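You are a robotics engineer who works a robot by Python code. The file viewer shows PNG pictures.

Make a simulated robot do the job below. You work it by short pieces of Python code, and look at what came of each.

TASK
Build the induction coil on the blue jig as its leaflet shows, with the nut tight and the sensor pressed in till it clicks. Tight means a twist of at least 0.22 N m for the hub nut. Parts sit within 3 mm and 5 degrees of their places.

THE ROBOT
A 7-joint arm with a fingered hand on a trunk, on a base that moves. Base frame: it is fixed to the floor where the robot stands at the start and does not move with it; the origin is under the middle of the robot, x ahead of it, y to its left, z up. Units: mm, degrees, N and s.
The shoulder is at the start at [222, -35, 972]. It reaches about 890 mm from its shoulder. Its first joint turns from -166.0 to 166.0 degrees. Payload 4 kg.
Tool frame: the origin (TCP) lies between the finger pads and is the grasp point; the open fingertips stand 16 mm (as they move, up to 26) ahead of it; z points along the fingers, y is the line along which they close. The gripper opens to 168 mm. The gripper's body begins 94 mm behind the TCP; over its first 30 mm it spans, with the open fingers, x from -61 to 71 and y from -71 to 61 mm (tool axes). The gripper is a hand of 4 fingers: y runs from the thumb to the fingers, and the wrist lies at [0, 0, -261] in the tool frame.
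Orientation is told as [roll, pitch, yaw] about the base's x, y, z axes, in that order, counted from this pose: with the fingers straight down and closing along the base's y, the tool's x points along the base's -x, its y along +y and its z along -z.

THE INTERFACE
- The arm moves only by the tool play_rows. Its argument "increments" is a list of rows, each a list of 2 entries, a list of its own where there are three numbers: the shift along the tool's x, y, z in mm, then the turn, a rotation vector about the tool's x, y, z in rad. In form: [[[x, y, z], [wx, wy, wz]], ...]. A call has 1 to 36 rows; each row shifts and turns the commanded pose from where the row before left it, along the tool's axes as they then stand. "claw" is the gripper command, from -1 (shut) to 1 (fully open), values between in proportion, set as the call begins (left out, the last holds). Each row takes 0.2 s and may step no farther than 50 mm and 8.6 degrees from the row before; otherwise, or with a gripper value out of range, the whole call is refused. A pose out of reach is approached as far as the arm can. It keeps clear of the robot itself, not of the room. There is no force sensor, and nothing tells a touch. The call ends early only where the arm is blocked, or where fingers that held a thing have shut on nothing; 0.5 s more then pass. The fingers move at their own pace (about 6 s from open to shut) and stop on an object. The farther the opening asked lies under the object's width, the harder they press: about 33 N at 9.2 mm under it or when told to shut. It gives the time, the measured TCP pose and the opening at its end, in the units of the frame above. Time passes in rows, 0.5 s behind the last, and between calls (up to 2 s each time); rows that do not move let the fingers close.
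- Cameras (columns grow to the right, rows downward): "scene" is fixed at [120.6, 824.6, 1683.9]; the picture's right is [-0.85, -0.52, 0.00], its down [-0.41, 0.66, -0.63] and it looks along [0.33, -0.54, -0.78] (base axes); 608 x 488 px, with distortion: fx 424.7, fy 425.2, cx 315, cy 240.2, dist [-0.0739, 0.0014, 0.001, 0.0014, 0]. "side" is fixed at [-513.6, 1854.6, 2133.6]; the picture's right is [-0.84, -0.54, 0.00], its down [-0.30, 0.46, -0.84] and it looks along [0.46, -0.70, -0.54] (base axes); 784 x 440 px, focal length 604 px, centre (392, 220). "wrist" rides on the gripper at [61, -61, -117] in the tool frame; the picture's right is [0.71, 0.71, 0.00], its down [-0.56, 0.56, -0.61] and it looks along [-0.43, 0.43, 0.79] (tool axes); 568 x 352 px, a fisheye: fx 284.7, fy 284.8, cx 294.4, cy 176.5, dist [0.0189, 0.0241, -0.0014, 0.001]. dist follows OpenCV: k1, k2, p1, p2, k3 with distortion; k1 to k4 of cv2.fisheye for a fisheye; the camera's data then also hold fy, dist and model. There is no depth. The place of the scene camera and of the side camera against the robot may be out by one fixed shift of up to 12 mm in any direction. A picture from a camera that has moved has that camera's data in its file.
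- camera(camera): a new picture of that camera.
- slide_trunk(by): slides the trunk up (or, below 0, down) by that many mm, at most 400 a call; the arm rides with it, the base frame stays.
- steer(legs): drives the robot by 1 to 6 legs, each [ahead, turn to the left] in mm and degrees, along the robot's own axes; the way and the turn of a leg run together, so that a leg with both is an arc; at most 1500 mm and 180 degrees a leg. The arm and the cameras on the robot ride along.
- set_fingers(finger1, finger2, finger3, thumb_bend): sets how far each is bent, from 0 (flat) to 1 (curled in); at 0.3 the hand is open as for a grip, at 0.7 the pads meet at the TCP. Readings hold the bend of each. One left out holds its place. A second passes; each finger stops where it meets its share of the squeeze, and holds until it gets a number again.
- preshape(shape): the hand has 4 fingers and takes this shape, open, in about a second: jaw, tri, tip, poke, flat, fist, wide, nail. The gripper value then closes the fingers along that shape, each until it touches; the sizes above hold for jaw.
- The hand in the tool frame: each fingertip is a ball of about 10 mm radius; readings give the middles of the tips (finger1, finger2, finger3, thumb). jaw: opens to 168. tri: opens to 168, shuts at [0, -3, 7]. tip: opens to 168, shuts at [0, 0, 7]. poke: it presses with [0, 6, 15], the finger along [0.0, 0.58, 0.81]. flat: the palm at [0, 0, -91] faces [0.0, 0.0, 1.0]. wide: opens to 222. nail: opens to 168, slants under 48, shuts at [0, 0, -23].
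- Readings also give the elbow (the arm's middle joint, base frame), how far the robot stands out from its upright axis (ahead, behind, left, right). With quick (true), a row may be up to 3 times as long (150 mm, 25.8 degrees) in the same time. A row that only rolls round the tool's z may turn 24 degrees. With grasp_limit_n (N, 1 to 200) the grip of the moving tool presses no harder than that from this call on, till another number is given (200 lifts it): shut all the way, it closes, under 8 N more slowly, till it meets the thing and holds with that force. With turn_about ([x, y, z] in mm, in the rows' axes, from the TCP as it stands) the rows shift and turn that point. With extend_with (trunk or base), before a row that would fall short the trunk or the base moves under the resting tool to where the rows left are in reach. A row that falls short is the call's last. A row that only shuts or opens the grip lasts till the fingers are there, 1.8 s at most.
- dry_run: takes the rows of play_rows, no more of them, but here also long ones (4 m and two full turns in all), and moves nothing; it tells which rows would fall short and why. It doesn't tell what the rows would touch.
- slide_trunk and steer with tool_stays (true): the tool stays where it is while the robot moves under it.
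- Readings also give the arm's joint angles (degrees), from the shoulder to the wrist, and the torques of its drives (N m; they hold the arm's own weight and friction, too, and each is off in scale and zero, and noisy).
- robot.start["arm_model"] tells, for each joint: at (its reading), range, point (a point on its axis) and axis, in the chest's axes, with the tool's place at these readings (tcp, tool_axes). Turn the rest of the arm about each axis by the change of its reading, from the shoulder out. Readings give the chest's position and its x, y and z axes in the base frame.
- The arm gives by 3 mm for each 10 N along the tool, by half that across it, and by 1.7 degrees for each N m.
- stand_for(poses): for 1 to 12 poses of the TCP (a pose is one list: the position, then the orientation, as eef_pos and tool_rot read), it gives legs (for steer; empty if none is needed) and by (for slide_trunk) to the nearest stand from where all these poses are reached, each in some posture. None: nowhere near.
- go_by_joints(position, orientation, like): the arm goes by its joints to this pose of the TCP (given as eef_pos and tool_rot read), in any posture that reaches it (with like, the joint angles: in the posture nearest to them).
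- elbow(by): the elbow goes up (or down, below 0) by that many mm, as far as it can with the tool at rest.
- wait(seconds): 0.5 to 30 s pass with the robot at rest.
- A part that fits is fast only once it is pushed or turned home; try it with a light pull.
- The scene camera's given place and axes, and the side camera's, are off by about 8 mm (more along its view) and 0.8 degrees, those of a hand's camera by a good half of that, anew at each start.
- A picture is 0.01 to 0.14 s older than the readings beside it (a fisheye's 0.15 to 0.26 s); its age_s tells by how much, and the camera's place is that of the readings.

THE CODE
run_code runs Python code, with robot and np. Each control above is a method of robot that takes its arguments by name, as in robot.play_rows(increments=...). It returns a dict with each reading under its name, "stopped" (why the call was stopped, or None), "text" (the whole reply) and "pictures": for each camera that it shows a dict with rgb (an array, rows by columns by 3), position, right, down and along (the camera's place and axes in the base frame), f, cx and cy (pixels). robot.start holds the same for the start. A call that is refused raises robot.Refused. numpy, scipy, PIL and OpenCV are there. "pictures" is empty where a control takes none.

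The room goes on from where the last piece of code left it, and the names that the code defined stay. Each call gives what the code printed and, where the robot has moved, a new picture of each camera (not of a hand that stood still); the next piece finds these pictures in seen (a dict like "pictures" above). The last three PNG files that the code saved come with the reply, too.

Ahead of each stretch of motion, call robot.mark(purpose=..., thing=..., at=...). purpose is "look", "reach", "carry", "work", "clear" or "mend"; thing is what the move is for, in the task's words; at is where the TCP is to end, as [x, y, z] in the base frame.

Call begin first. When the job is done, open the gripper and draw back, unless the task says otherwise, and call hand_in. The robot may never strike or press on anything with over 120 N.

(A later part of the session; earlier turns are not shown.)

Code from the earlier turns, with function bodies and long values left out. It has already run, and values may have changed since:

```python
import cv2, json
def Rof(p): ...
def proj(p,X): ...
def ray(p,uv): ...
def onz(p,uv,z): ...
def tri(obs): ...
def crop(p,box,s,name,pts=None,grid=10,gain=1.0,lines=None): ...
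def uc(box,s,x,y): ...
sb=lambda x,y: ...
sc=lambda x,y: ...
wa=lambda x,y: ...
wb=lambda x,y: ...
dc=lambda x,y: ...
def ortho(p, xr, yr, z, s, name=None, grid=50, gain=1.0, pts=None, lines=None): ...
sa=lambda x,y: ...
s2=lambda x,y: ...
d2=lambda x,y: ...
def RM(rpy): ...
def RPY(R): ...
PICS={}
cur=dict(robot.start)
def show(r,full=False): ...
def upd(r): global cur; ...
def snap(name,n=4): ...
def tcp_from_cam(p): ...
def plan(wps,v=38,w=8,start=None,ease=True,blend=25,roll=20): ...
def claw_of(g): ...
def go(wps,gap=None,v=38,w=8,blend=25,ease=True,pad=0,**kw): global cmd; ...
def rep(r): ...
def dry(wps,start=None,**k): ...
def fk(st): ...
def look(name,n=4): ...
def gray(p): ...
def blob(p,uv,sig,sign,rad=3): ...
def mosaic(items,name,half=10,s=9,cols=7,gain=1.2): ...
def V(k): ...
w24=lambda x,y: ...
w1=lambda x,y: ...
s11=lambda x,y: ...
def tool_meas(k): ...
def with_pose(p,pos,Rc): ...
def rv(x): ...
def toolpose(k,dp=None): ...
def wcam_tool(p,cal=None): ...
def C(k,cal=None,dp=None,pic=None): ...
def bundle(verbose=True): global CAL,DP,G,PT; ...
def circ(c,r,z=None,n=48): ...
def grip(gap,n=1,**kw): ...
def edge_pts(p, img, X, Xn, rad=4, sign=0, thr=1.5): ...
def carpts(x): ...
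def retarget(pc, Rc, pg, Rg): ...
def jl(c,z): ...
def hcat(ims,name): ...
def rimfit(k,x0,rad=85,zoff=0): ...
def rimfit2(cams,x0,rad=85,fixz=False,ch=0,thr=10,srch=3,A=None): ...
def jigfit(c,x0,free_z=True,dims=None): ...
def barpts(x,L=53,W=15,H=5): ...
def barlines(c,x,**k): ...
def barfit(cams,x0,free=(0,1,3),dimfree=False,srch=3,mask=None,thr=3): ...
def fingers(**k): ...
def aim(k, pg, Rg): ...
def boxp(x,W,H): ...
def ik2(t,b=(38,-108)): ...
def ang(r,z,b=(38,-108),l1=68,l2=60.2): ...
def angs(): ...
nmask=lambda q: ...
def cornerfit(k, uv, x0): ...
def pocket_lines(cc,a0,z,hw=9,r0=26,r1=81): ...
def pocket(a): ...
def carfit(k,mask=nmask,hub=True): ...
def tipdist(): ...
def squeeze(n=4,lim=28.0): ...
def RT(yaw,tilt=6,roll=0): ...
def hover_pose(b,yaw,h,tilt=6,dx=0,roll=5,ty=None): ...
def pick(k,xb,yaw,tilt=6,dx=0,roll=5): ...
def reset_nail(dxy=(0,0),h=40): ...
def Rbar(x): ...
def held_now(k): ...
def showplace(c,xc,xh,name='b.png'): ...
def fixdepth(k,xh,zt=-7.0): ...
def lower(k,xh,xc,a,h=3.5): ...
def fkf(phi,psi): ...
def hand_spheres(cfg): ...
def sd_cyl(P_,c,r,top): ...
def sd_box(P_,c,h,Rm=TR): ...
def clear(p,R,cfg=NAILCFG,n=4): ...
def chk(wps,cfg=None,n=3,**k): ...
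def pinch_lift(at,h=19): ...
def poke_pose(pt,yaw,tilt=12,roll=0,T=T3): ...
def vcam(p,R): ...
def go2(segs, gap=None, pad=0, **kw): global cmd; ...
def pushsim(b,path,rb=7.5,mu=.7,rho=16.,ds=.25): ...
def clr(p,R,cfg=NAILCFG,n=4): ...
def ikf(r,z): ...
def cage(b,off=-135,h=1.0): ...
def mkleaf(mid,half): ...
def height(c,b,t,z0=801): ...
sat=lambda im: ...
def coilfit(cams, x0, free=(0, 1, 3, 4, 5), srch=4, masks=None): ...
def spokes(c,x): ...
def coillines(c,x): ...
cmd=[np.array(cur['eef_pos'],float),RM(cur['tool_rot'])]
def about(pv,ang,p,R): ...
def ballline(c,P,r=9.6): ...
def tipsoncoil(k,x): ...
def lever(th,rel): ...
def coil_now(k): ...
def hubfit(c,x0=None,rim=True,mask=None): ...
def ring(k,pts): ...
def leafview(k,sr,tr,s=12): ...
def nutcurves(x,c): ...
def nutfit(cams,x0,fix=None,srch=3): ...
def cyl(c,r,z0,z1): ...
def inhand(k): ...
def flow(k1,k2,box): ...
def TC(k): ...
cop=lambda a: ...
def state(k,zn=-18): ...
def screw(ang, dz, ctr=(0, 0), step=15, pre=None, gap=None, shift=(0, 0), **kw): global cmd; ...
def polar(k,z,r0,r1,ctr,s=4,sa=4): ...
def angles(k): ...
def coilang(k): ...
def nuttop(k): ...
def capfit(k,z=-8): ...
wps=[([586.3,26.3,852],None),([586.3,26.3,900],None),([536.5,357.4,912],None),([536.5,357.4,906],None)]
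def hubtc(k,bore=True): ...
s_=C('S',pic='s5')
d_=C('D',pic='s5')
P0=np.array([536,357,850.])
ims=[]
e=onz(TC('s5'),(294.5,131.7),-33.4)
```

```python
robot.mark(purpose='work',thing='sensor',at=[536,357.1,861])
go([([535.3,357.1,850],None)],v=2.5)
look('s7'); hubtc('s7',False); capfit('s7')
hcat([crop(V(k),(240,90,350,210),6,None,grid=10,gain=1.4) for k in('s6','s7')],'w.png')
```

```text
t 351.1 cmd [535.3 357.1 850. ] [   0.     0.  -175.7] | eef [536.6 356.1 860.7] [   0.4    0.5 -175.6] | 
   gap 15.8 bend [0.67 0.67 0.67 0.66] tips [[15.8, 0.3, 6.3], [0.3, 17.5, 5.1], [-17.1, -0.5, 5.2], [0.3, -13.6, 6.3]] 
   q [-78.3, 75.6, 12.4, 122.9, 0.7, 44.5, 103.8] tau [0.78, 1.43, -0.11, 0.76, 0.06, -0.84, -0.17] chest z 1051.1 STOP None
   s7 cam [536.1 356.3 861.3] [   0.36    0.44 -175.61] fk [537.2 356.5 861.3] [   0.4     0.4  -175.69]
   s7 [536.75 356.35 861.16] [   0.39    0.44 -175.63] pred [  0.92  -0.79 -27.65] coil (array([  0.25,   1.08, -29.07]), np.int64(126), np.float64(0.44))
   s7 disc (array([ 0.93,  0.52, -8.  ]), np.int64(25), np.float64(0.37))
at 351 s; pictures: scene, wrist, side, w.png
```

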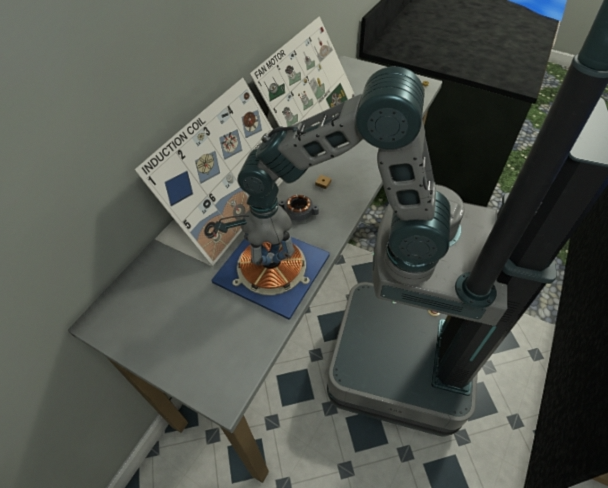

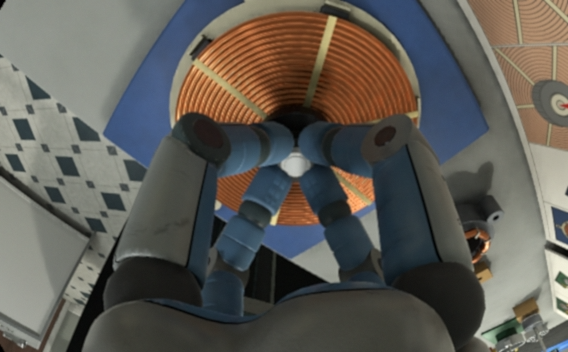

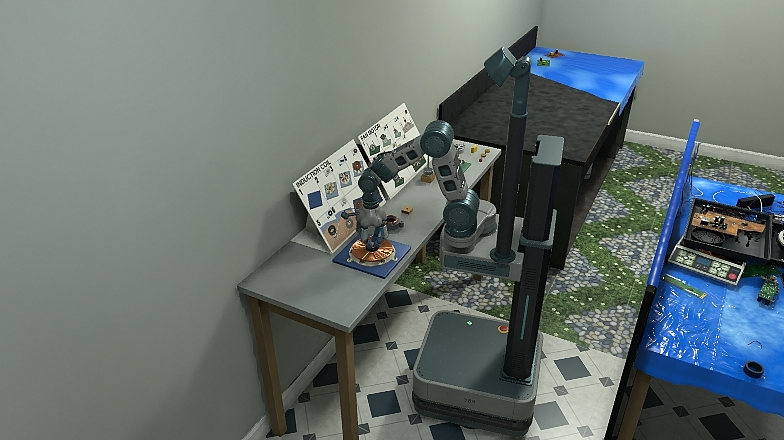

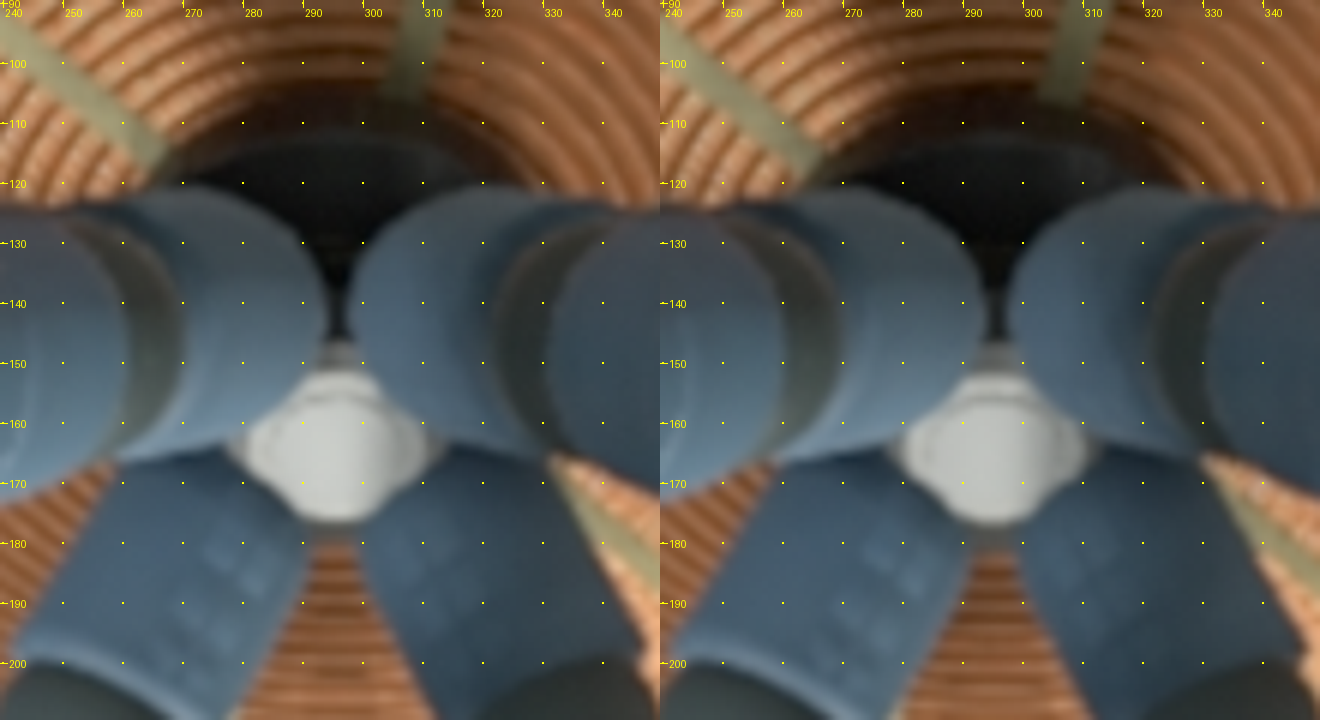

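```python
go([([535.4,357.1,864.5],None)],v=4,pad=1)
look('s8'); hubtc('s8',False); capfit('s8')
hcat([crop(V(k),(240,90,350,210),4.5,None,grid=10,gain=1.4) for k in('s6','s7','s8')],'w.png')
hcat([crop(PICS[k]['side'],(345,230,405,275),11,None,grid=10,gain=1.1) for k in('s7','s8')],'s.png')
```

```text
t 352.5 cmd [535.4 357.1 864.5] [   0.     0.  -175.7] | eef [535.3 357.8 864.1] [   0.1    0.1 -175.6] | 
   gap 15.5 bend [0.67 0.66 0.67 0.66] tips [[15.8, 0.3, 6.3], [0.6, 16.8, 6.9], [-16.8, 0.1, 5.3], [0.3, -13.6, 6.3]] 
   q [-78.0, 75.7, 11.5, 123.1, 0.0, 45.4, 103.7] tau [0.5, 0.34, -11.78, -7.22, -0.13, 0.13, -0.11] chest z 1050.3 STOP None
   s8 cam [534.5 357.  864.8] [  -0.04    0.06 -175.59] fk [536.3 357.6 863.9] [   0.01   -0.   -175.52]
   s8 [535.6  357.52 864.19] [   0.02    0.05 -175.57] pred [ -0.32   0.64 -30.69] coil (array([ -0.34,   1.69, -31.87]), np.int64(120), np.float64(0.48))
   s8 disc (array([ 0.76,  1.11, -8.  ]), np.int64(28), np.float64(0.34))
at 353 s; pictures: scene, wrist, side, w.png, s.png
```

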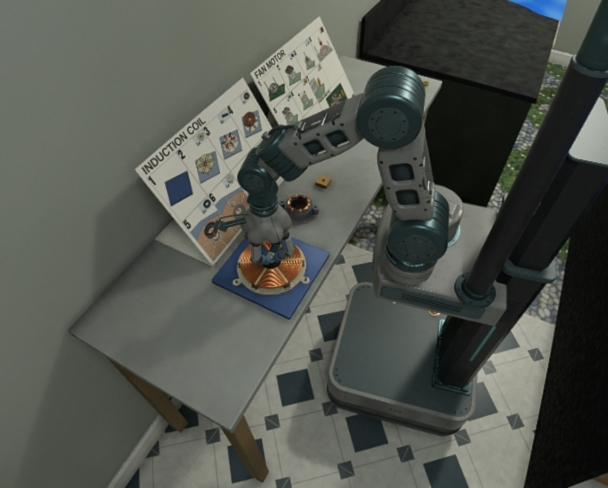

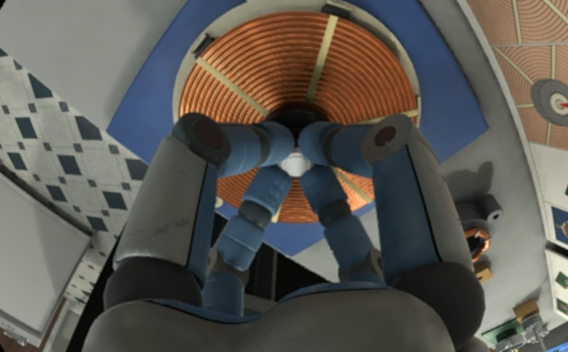

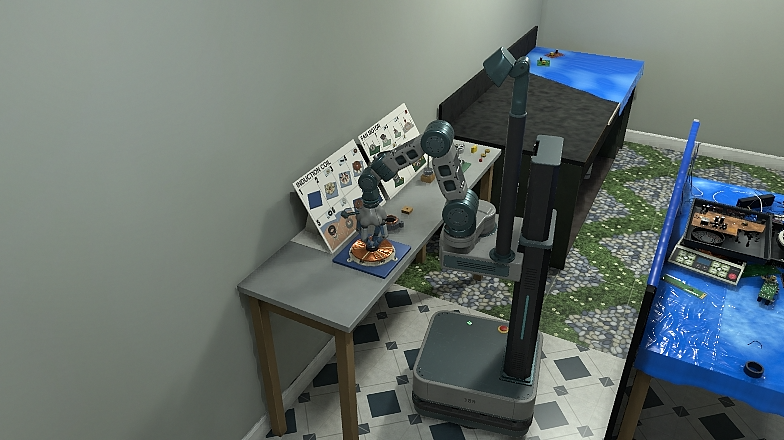

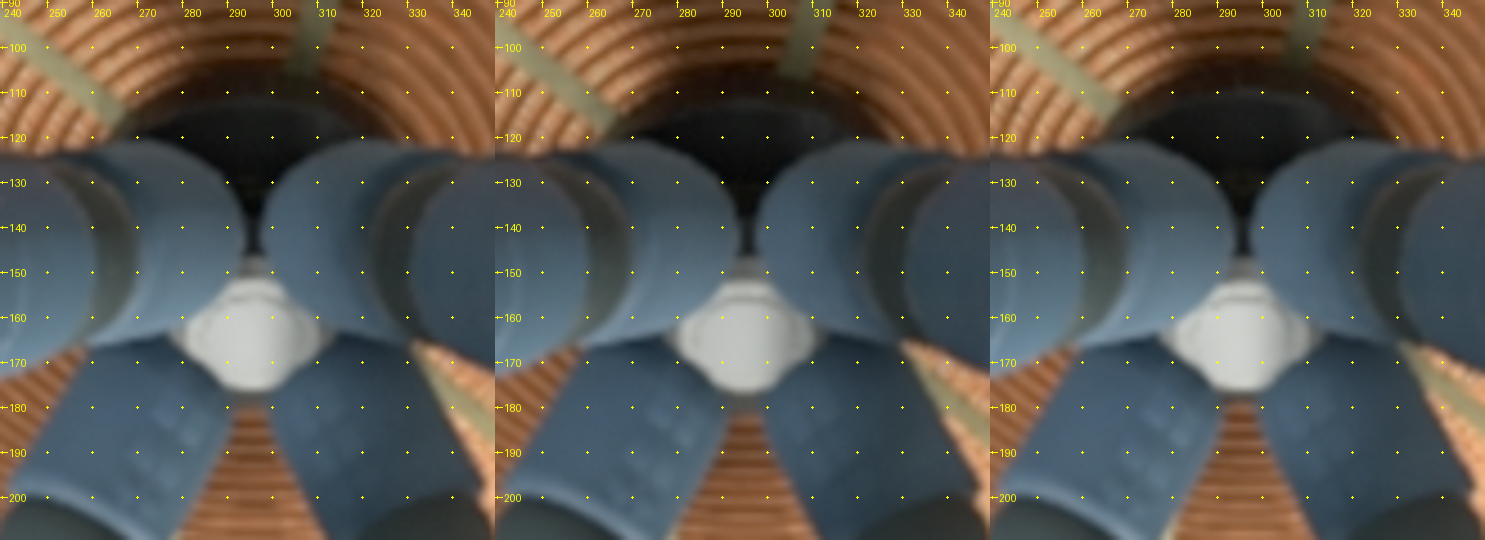

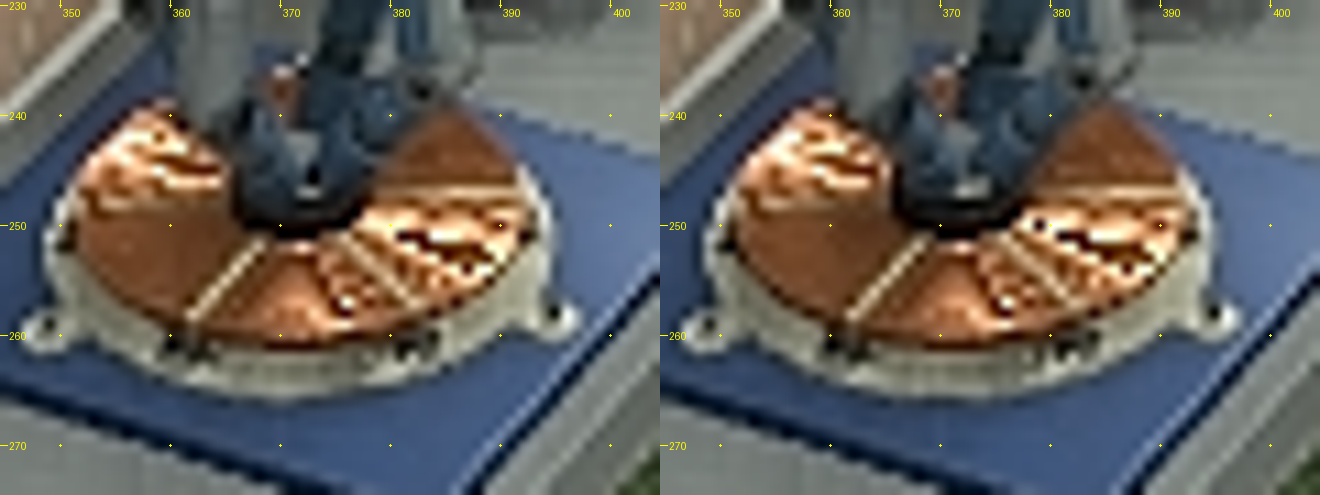

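```python
go2([([([535.5,357.1,877],None)],dict(v=6)),([([535.5,357.1,860.5],None)],dict(v=4))])
look('s9'); hubtc('s9',False); capfit('s9')
if cur['eef_pos'][2]<864 and not cur['stopped']:
    grip(32,1)
    look('s10'); hubtc('s10',False); capfit('s10')
    hcat([crop(V(k),(240,90,350,210),6,None,grid=10,gain=1.2) for k in('s9','s10')],'w.png')
```

```text
t 354.7 cmd [535.5 357.1 860.5] [   0.     0.  -175.7] | eef [536.3 358.4 861.8] [   0.2    0.1 -175.6] | 
   gap 15.5 bend [0.67 0.66 0.67 0.66] tips [[15.8, 0.3, 6.3], [0.6, 16.8, 6.9], [-16.8, 0.1, 5.3], [0.3, -13.6, 6.3]] 
   q [-77.6, 75.2, 11.8, 123.3, 0.1, 44.8, 103.8] tau [0.16, -0.34, -9.51, -6.31, -0.1, -0.25, -0.06] chest z 1050.5 STOP None
   s9 cam [536.2 357.4 861.7] [   0.04    0.13 -175.6 ] fk [537.3 357.8 861.9] [   0.04    0.13 -175.59]
   s9 [536.78 357.84 861.81] [   0.09    0.12 -175.6 ] pred [  0.91   0.84 -28.31] coil (array([ -0.02,   1.79, -30.24]), np.int64(123), np.float64(0.41))
   s9 disc (array([ 0.86,  0.65, -8.  ]), np.int64(27), np.float64(0.33))
t 356.0 cmd [535.5 357.1 860.5] [   0.     0.  -175.7] | eef [535.8 357.5 859.3] [   0.1    0.  -175.6] | 
   gap 34.2 bend [0.62 0.62 0.62 0.62] tips [[26.0, -0.4, 6.1], [-0.1, 26.9, 6.0], [-26.5, -0.1, 6.1], [0.1, -25.9, 7.0]] 
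   q [-77.6, 75.3, 12.0, 123.5, 0.0, 44.5, 103.8] tau [0.28, 0.25, -12.51, -7.62, -0.18, -0.08, -0.1] chest z 1050.4 STOP None
   s10 cam [535.5 356.9 861.5] [   0.03    0.02 -175.52] fk [536.8 357.6 859.7] [   0.01    0.   -175.61]
   s10 [536.21 357.4  860.06] [   0.05    0.01 -175.58] pred [  0.25   0.46 -26.57] coil (array([ -0.22,   1.73, -27.83]), np.int64(119), np.float64(0.32))
   s10 disc (array([ 0.34,  0.89, -8.  ]), np.int64(25), np.float64(0.22))
at 356 s; pictures: scene, wrist, side, w.png
```

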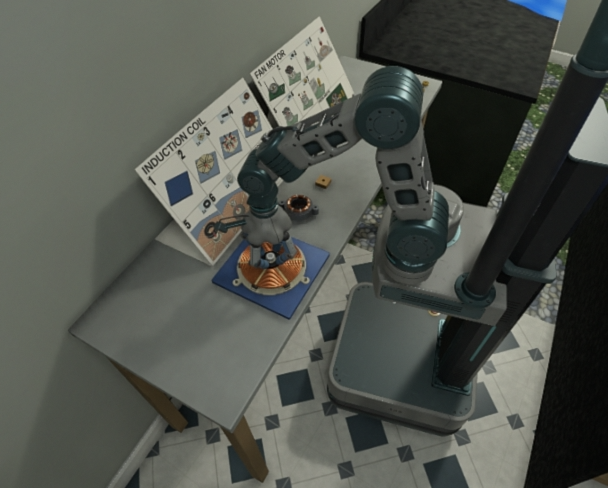

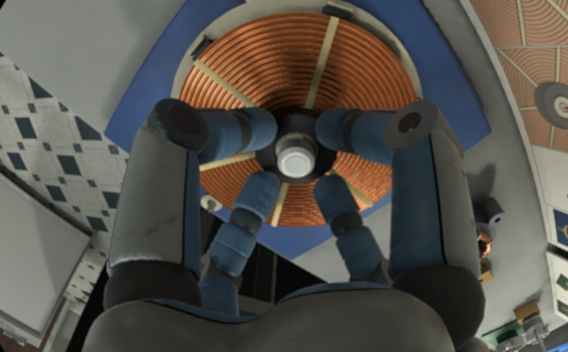

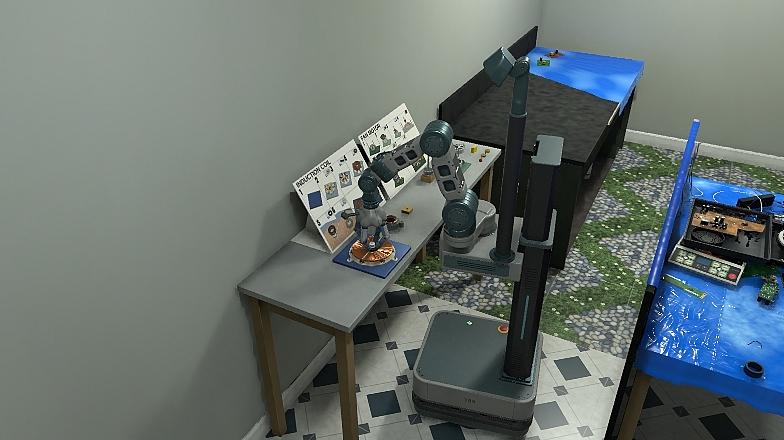

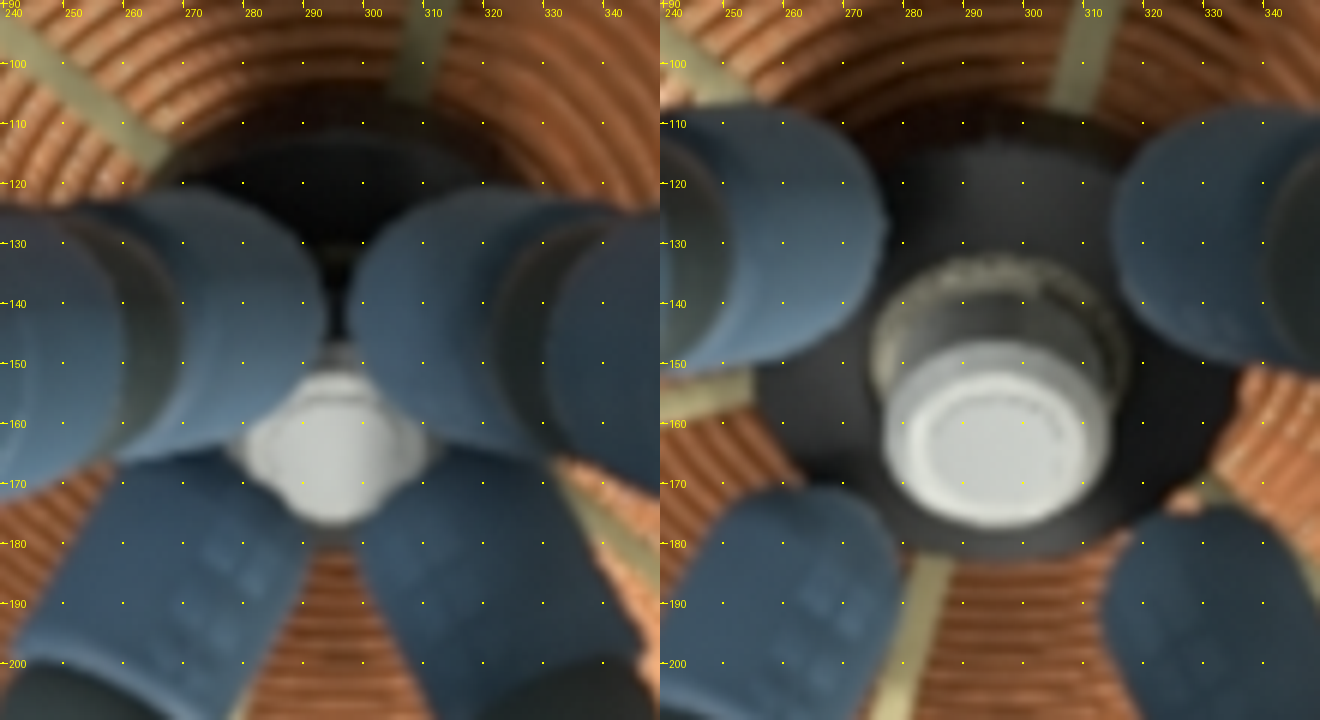

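```python
go([([535.6,356.9,876],None)],v=10)
grip(0,1)
look('s11'); hubtc('s11',False)
go([([535.6,356.9,860],None)],v=4)
look('s12'); hubtc('s12',False)
hcat([crop(V(k),(240,90,350,210),6,None,grid=10,gain=1.4) for k in('s11','s12')],'w.png')
```

```text
t 357.0 cmd [535.6 356.9 876. ] [   0.     0.  -175.7] | eef [535.8 355.9 878.1] [   0.1    0.1 -175.6] | 
   gap 33.9 bend [0.63 0.62 0.62 0.62] tips [[24.5, 0.3, 5.7], [-0.5, 26.3, 5.7], [-26.5, -0.1, 6.1], [0.1, -25.9, 7.0]] 
   q [-77.3, 75.1, 9.5, 122.6, 0.0, 47.8, 103.6] tau [0.29, -0.12, -12.12, -8.29, -0.07, -0.03, -0.04] chest z 1050.4 STOP None
t 358.9 cmd [535.6 356.9 876. ] [   0.     0.  -175.7] | eef [535.7 355.9 878.1] [   0.1    0.1 -175.6] | 
   gap 0.0 bend [0.68 0.69 0.68 0.7 ] tips [[12.6, -0.3, 8.0], [0.2, 10.9, 8.2], [-12.5, -0.3, 8.9], [0.1, -8.9, 8.2]] 
   q [-77.3, 75.1, 9.5, 122.6, 0.0, 47.8, 103.7] tau [0.19, 0.24, -11.79, -7.86, -0.11, -0.09, -0.1] chest z 1050.4 STOP None
   s11 cam [536.5 357.1 876.6] [  -0.07    0.1  -175.53] fk [537.5 357.1 877.1] [  -0.02    0.1  -175.61]
   s11 [536.83 356.78 877.25] [   0.      0.1  -175.58] pred [  0.9   -0.19 -43.74] coil (array([  0.34,   0.95, -45.2 ]), np.int64(117), np.float64(0.31))
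t 360.4 cmd [535.6 356.9 860. ] [   0.     0.  -175.7] | eef [535.6 357.5 873.1] [  -0.5    0.4 -175.4] | 
   gap 0.0 bend [0.68 0.69 0.68 0.7 ] tips [[12.6, -0.3, 8.0], [0.3, 9.9, 7.3], [-11.6, 0.1, 8.3], [-0.6, -8.1, 7.7]] 
   q [-77.2, 75.1, 10.1, 123.4, -0.5, 46.0, 103.8] tau [2.43, 1.8, 0.16, 0.74, 1.08, -0.39, -0.08] chest z 1051.4 STOP None
   s12 cam [535.3 358.4 873.3] [  -0.48    0.5  -175.33] fk [534.3 358.3 872.3] [  -0.48    0.49 -175.43]
   s12 [534.89 358.14 872.74] [  -0.49    0.47 -175.39] pred [ -0.69   1.66 -39.23] coil (array([ -0.57,   3.13, -38.72]), np.int64(131), np.float64(0.4))
at 360 s; pictures: scene, wrist, side, w.png
```

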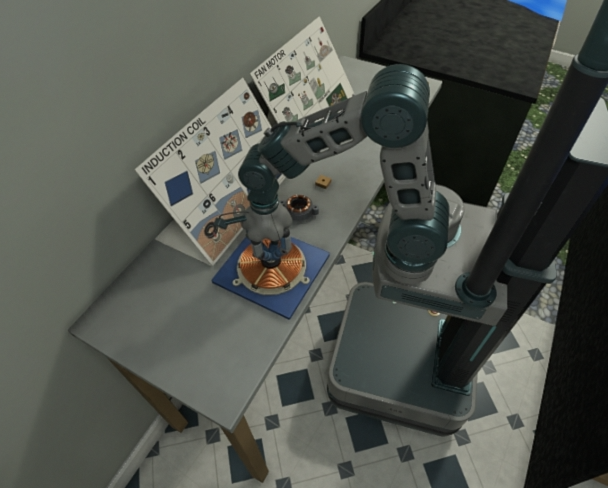

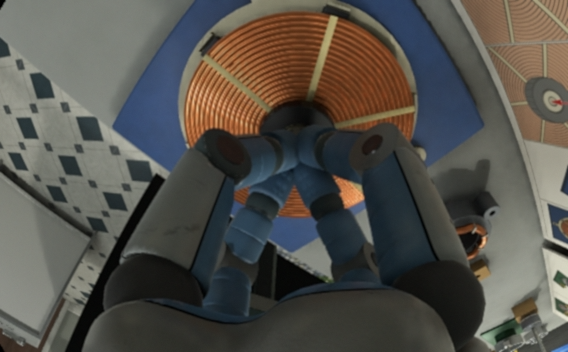

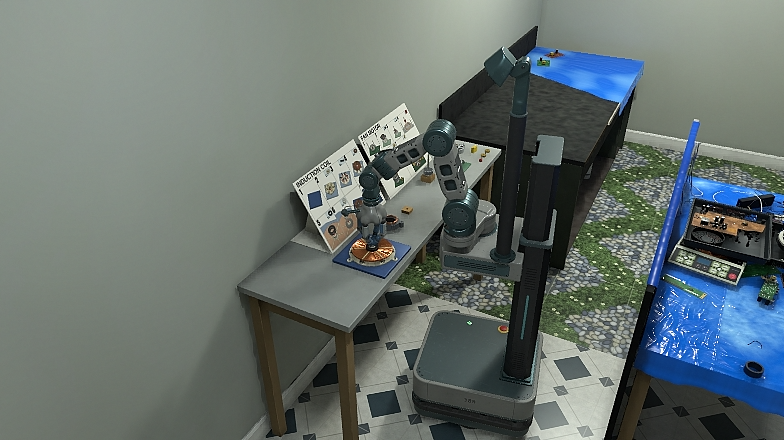

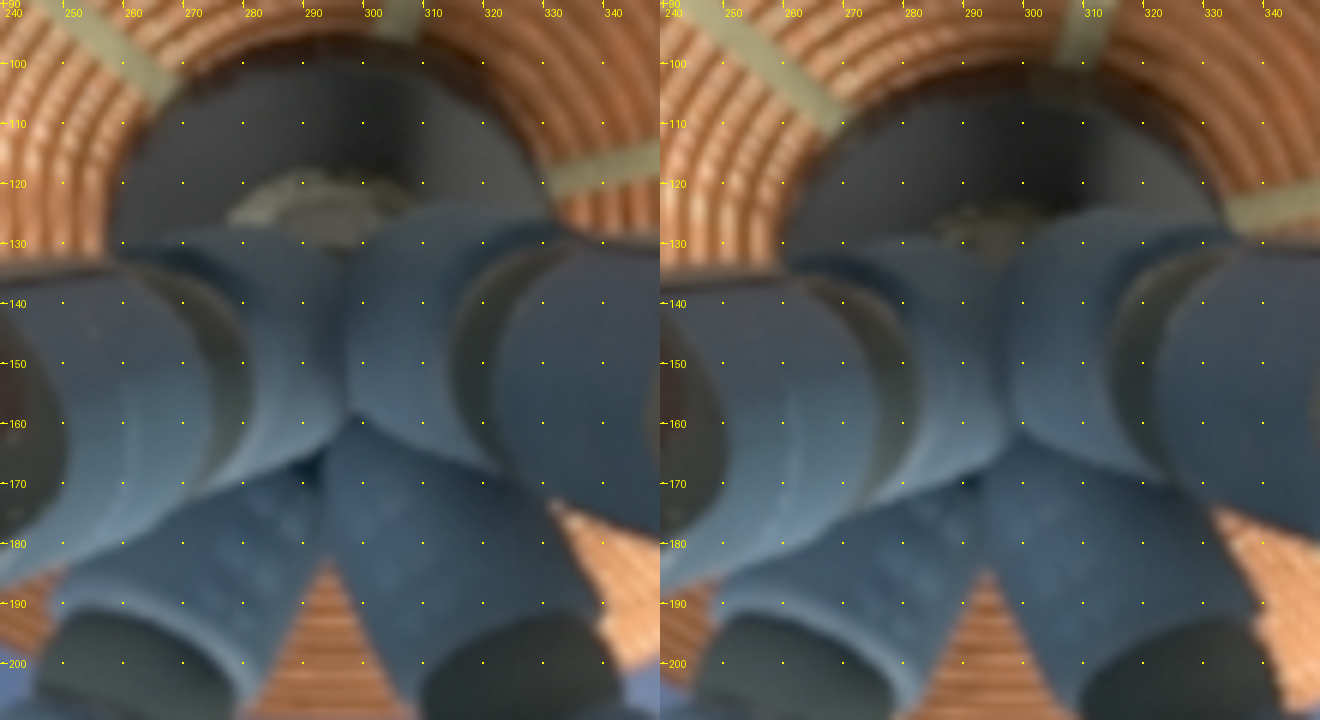

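```python
go([([535.6,356.9,875],None)],v=10)
grip(30,1)
go([([535.6,357.0,860.5],None)],v=6,pad=1)
look('s13'); hubtc('s13',False); capfit('s13')
hcat([crop(V(k),(260,105,335,195),9,None,grid=10,gain=1.6) for k in('s10','s13')],'w.png')
print('cap',flow('s10','s13',(277,143,315,180)),'hub edge',flow('s10','s13',(280,128,312,137)),'coil',flow('s10','s13',(270,70,325,108)),flow('s10','s13',(282,182,311,215)))
```

```text
t 361.5 cmd [535.6 356.9 875. ] [   0.     0.  -175.7] | eef [535.9 354.9 874.1] [   0.     0.  -175.7] | 
   gap 0.0 bend [0.68 0.7  0.68 0.7 ] tips [[12.6, -0.3, 8.0], [0.3, 9.9, 7.3], [-11.6, 0.1, 8.3], [-0.6, -8.1, 7.7]] 
   q [-77.0, 74.7, 9.5, 123.1, 0.0, 47.4, 103.7] tau [0.21, -0.19, -11.45, -8.19, 0.0, -0.14, -0.08] chest z 1051.4 STOP None
t 362.5 cmd [535.6 356.9 875. ] [   0.     0.  -175.7] | eef [535.7 355.1 874.1] [   0.     0.  -175.7] | 
   gap 29.7 bend [0.63 0.63 0.63 0.63] tips [[24.8, -0.4, 6.9], [0.1, 25.0, 7.6], [-24.8, 0.1, 6.6], [0.5, -25.6, 7.1]] 
   q [-77.0, 74.7, 9.5, 123.1, 0.0, 47.4, 103.7] tau [0.23, 0.26, -11.67, -7.75, -0.12, -0.11, -0.1] chest z 1051.6 STOP None
t 363.6 cmd [535.6 357.  860.5] [   0.     0.  -175.7] | eef [535.  357.5 860.7] [   0.     0.  -175.7] | 
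   gap 28.9 bend [0.63 0.63 0.63 0.63] tips [[24.8, -0.4, 6.9], [0.1, 25.0, 7.6], [-24.8, 0.1, 6.6], [0.5, -25.6, 7.1]] 
   q [-76.9, 74.5, 11.4, 124.0, 0.0, 44.6, 103.9] tau [0.21, 0.25, -12.12, -7.26, -0.14, -0.18, -0.08] chest z 1051.6 STOP None
   s13 cam [536.6 355.6 861.9] [   0.01    0.12 -175.55] fk [535.3 356.4 862.2] [   0.01   -0.   -175.61]
   s13 [535.56 356.48 861.75] [   0.01    0.04 -175.62] pred [ -0.46  -0.39 -28.25] coil (array([ -0.45,   1.66, -30.59]), np.int64(118), np.float64(0.33))
   s13 disc (array([ 0.52, -0.07, -8.  ]), np.int64(24), np.float64(0.45))
cap (array([ 0.09, -4.6 ]), 0.978) hub edge (array([ 1.2 , -2.57]), 0.778) coil (array([ 0.54, -2.15]), 0.931) (array([-0.42,  0.32]), 0.834)
at 364 s; pictures: scene, wrist, side, w.png
```

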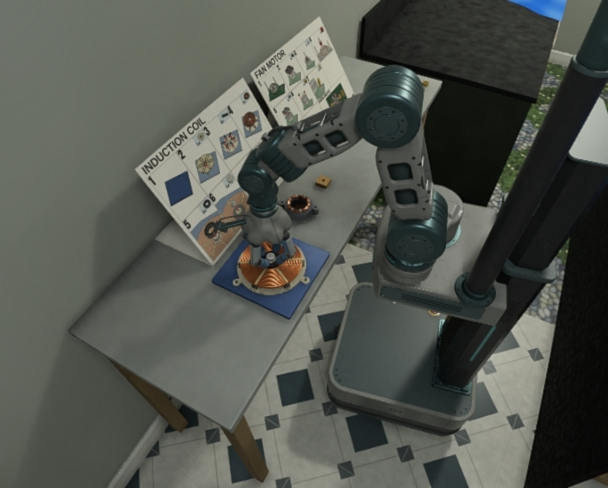

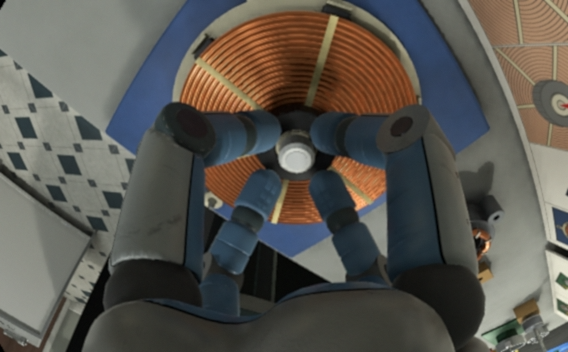

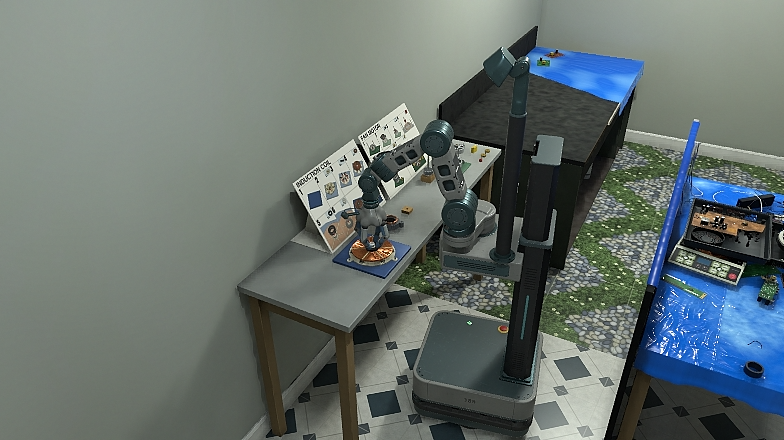

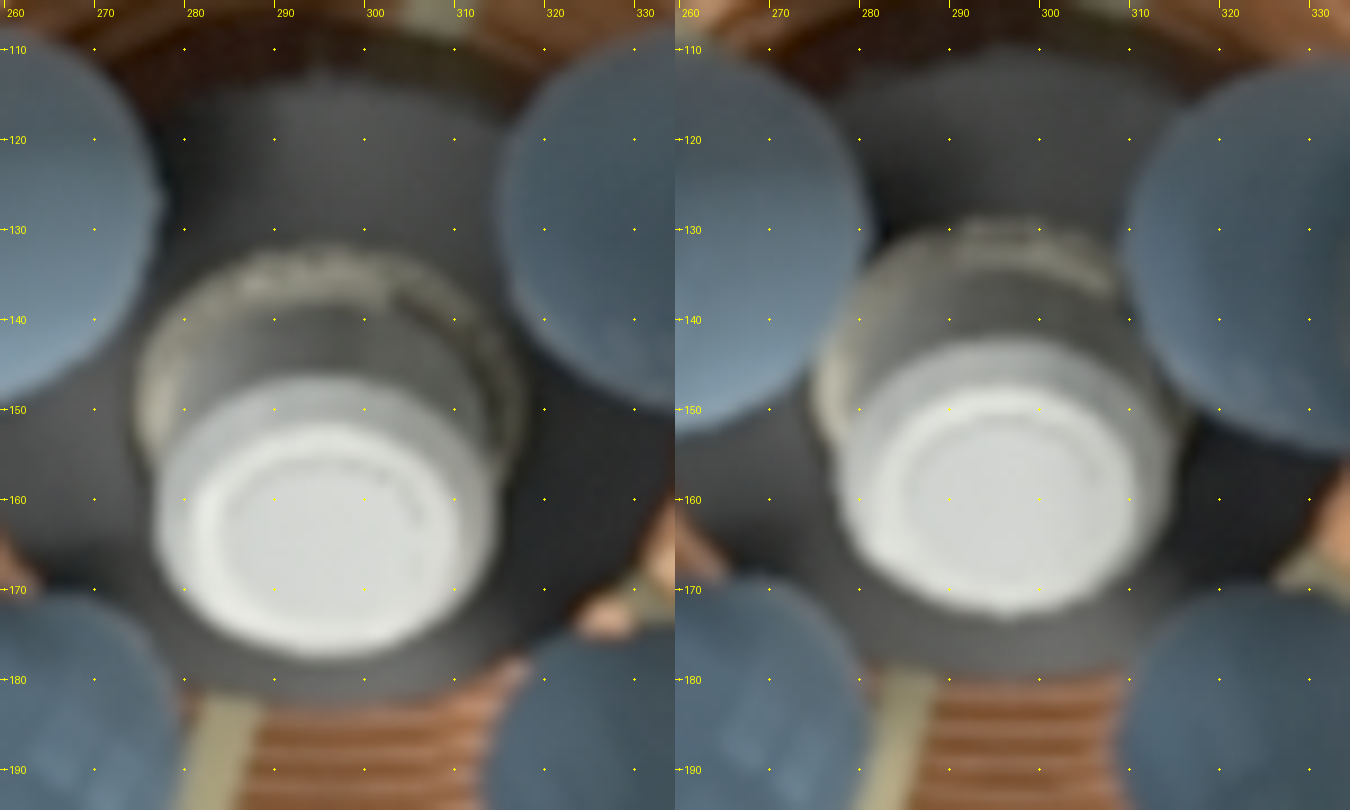

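```python
go([([535.6,356.8,859],None)],gap=0,grasp_limit_n=8)
grip(0,1)
look('s14'); hubtc('s14',False)
go([([535.6,356.8,864],None)],v=2.5,pad=1)
look('s15'); hubtc('s15',False)
hcat([crop(V(k),(260,100,335,195),7,None,grid=10,gain=1.7) for k in('s13','s14','s15')],'w.png')
print('cap',flow('s14','s15',(283,148,310,172)),'coil',flow('s14','s15',(270,70,325,104)))
```

```text
t 364.3 cmd [535.6 356.8 859. ] [   0.     0.  -175.7] | eef [535.1 357.5 860.3] [  -0.2    0.2 -175.6] | 
   gap 21.6 bend [0.63 0.63 0.64 0.65] tips [[23.9, 0.1, 7.2], [0.4, 22.4, 7.0], [-21.7, 0.1, 7.9], [0.2, -22.2, 8.1]] 
   q [-76.9, 74.7, 11.3, 124.2, -0.2, 44.3, 103.8] tau [1.21, 1.21, -10.14, -5.45, 0.51, 0.26, -0.12] chest z 1051.6 STOP None
t 364.7 cmd [535.6 356.8 859. ] [   0.     0.  -175.7] | eef [535.7 357.6 860.8] [  -0.1    0.3 -175.6] | 
   gap 24.0 bend [0.64 0.64 0.64 0.65] tips [[23.9, 0.1, 7.2], [0.4, 22.4, 7.0], [-22.4, 0.3, 7.8], [0.3, -22.2, 7.2]] 
   q [-76.9, 74.6, 11.4, 124.2, -0.1, 44.2, 103.9] tau [0.33, 1.06, -10.22, -5.53, 0.67, 0.35, -0.17] chest z 1051.6 STOP None
   s14 cam [535.6 356.3 861.5] [  -0.07    0.1  -175.57] fk [535.5 356.6 861.4] [  -0.11    0.18 -175.63]
   s14 [535.59 356.75 861.3 ] [  -0.09    0.19 -175.6 ] pred [ -0.33  -0.07 -27.8 ] coil (array([ -0.51,   1.97, -28.23]), np.int64(112), np.float64(0.29))
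t 365.6 cmd [535.6 356.8 864. ] [   0.     0.  -175.7] | eef [534.  357.4 861.9] [   0.     0.1 -175.6] | 
   gap 23.4 bend [0.63 0.63 0.64 0.65] tips [[23.9, 0.1, 7.2], [0.4, 22.4, 7.0], [-22.4, 0.3, 7.8], [0.3, -22.2, 7.2]] 
   q [-76.9, 74.6, 10.9, 124.3, 0.0, 44.6, 103.8] tau [1.02, 1.13, -14.4, -8.39, 0.19, 0.58, -0.13] chest z 1051.5 STOP None
   s15 cam [535.4 355.6 862.7] [  -0.01    0.13 -175.58] fk [535.2 355.9 863.5] [  -0.02    0.18 -175.62]
   s15 [534.94 356.23 862.87] [  -0.01    0.13 -175.6 ] pred [ -1.04  -0.58 -29.38] coil (array([ -0.5 ,   2.08, -28.58]), np.int64(116), np.float64(0.37))
cap (array([0.36, 0.06]), 0.991) coil (array([0.12, 0.07]), 0.989)
at 366 s; pictures: scene, wrist, side, w.png
```

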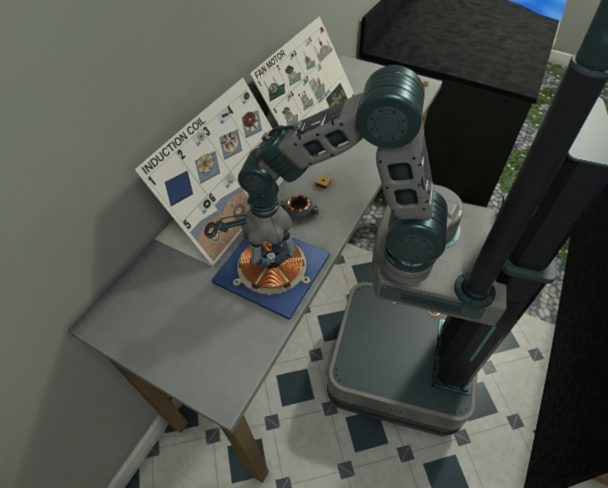

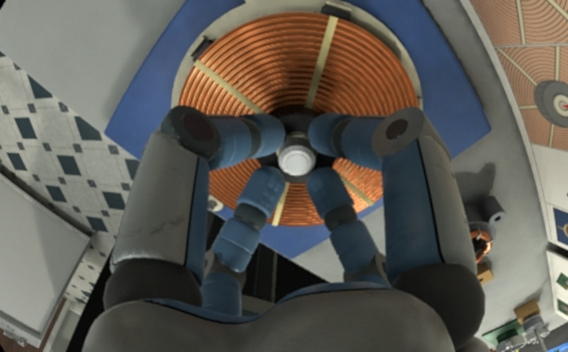

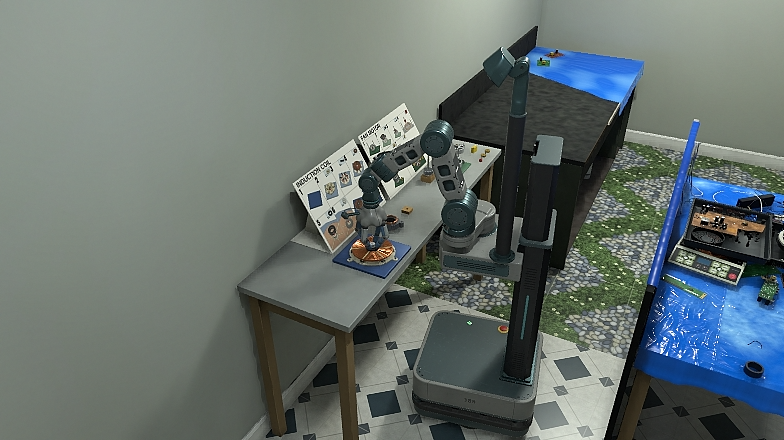

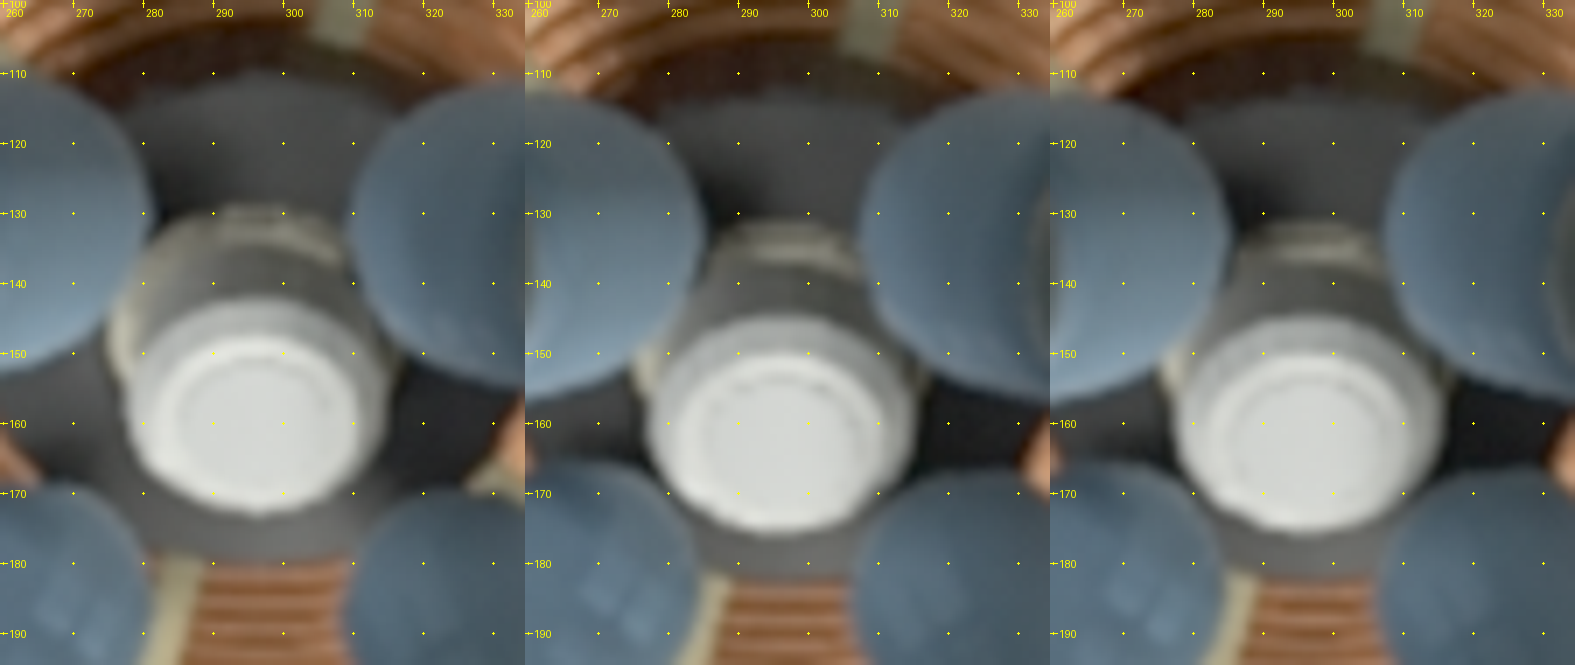

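```python
def flowc(cam,k1,k2,box):
    a=np.asarray(PICS[k1][cam]['rgb'],np.float32).mean(2); b=np.asarray(PICS[k2][cam]['rgb'],np.float32).mean(2)
    T=a[box[1]:box[3],box[0]:box[2]]; W=np.array([[1,0,box[0]],[0,1,box[1]]],np.float32)
    cc,W=cv2.findTransformECC(T,b,W,cv2.MOTION_TRANSLATION,(3,100,1e-6),None,1); return (W[:,2]-box[:2]).round(2),round(cc,3)
for k in('s13','s14','s15'): print(k,flowc('side','s10',k,(344,252,400,270)),flowc('scene','s10',k,(228,272,310,304)))
go([([535.6,356.8,861],None)])
go([(cmd[0].copy(),None)],gap=31,pad=1)
look('s16'); hubtc('s16',False); print(flowc('side','s10','s16',(344,252,400,270)))
hcat([crop(V(k),(260,100,335,195),7,None,grid=10,gain=1.7) for k in('s9','s13','s16')],'w.png')
```

```text
s13 (array([0.  , 0.01]), 0.947) (array([-0.02,  0.03]), 0.993)
s14 (array([0.02, 0.  ]), 0.99) (array([-0.01,  0.03]), 0.995)
s15 (array([ 0.21, -0.13]), 0.809) (array([ 0.11, -0.06]), 0.869)
t 366.2 cmd [535.6 356.8 861. ] [   0.     0.  -175.7] | eef [534.7 357.6 861.9] [   0.     0.1 -175.7] | 
   gap 23.4 bend [0.63 0.63 0.64 0.65] tips [[23.9, 0.1, 7.2], [0.4, 22.4, 7.0], [-22.4, 0.3, 7.8], [0.3, -22.2, 7.2]] 
   q [-76.8, 74.5, 11.2, 124.3, 0.0, 44.4, 103.9] tau [1.64, 0.72, -11.68, -7.18, 0.72, 0.63, -0.16] chest z 1051.7 STOP None
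t 367.2 cmd [535.6 356.8 861. ] [   0.     0.  -175.7] | eef [534.8 355.7 861.5] [   0.     0.1 -175.6] | 
   gap 30.3 bend [0.63 0.63 0.63 0.63] tips [[24.6, -0.4, 7.0], [-0.1, 25.0, 7.0], [-24.9, -0.4, 6.9], [-0.2, -25.3, 5.9]] 
   q [-76.8, 74.6, 11.1, 124.4, 0.0, 44.4, 103.6] tau [0.25, 0.08, -11.56, -7.67, -0.11, -0.12, -0.11] chest z 1051.6 STOP None
   s16 cam [535.  355.7 862.3] [  -0.03    0.08 -175.63] fk [534.8 355.  862.3] [  -0.02    0.1  -175.52]
   s16 [534.85 355.34 862.11] [  -0.02    0.09 -175.58] pred [ -1.22  -1.46 -28.61] coil (array([ -0.81,   0.56, -28.98]), np.int64(119), np.float64(0.37))
(array([ 0.18, -0.02]), 0.89)
at 367 s; pictures: scene, wrist, side, w.png
```

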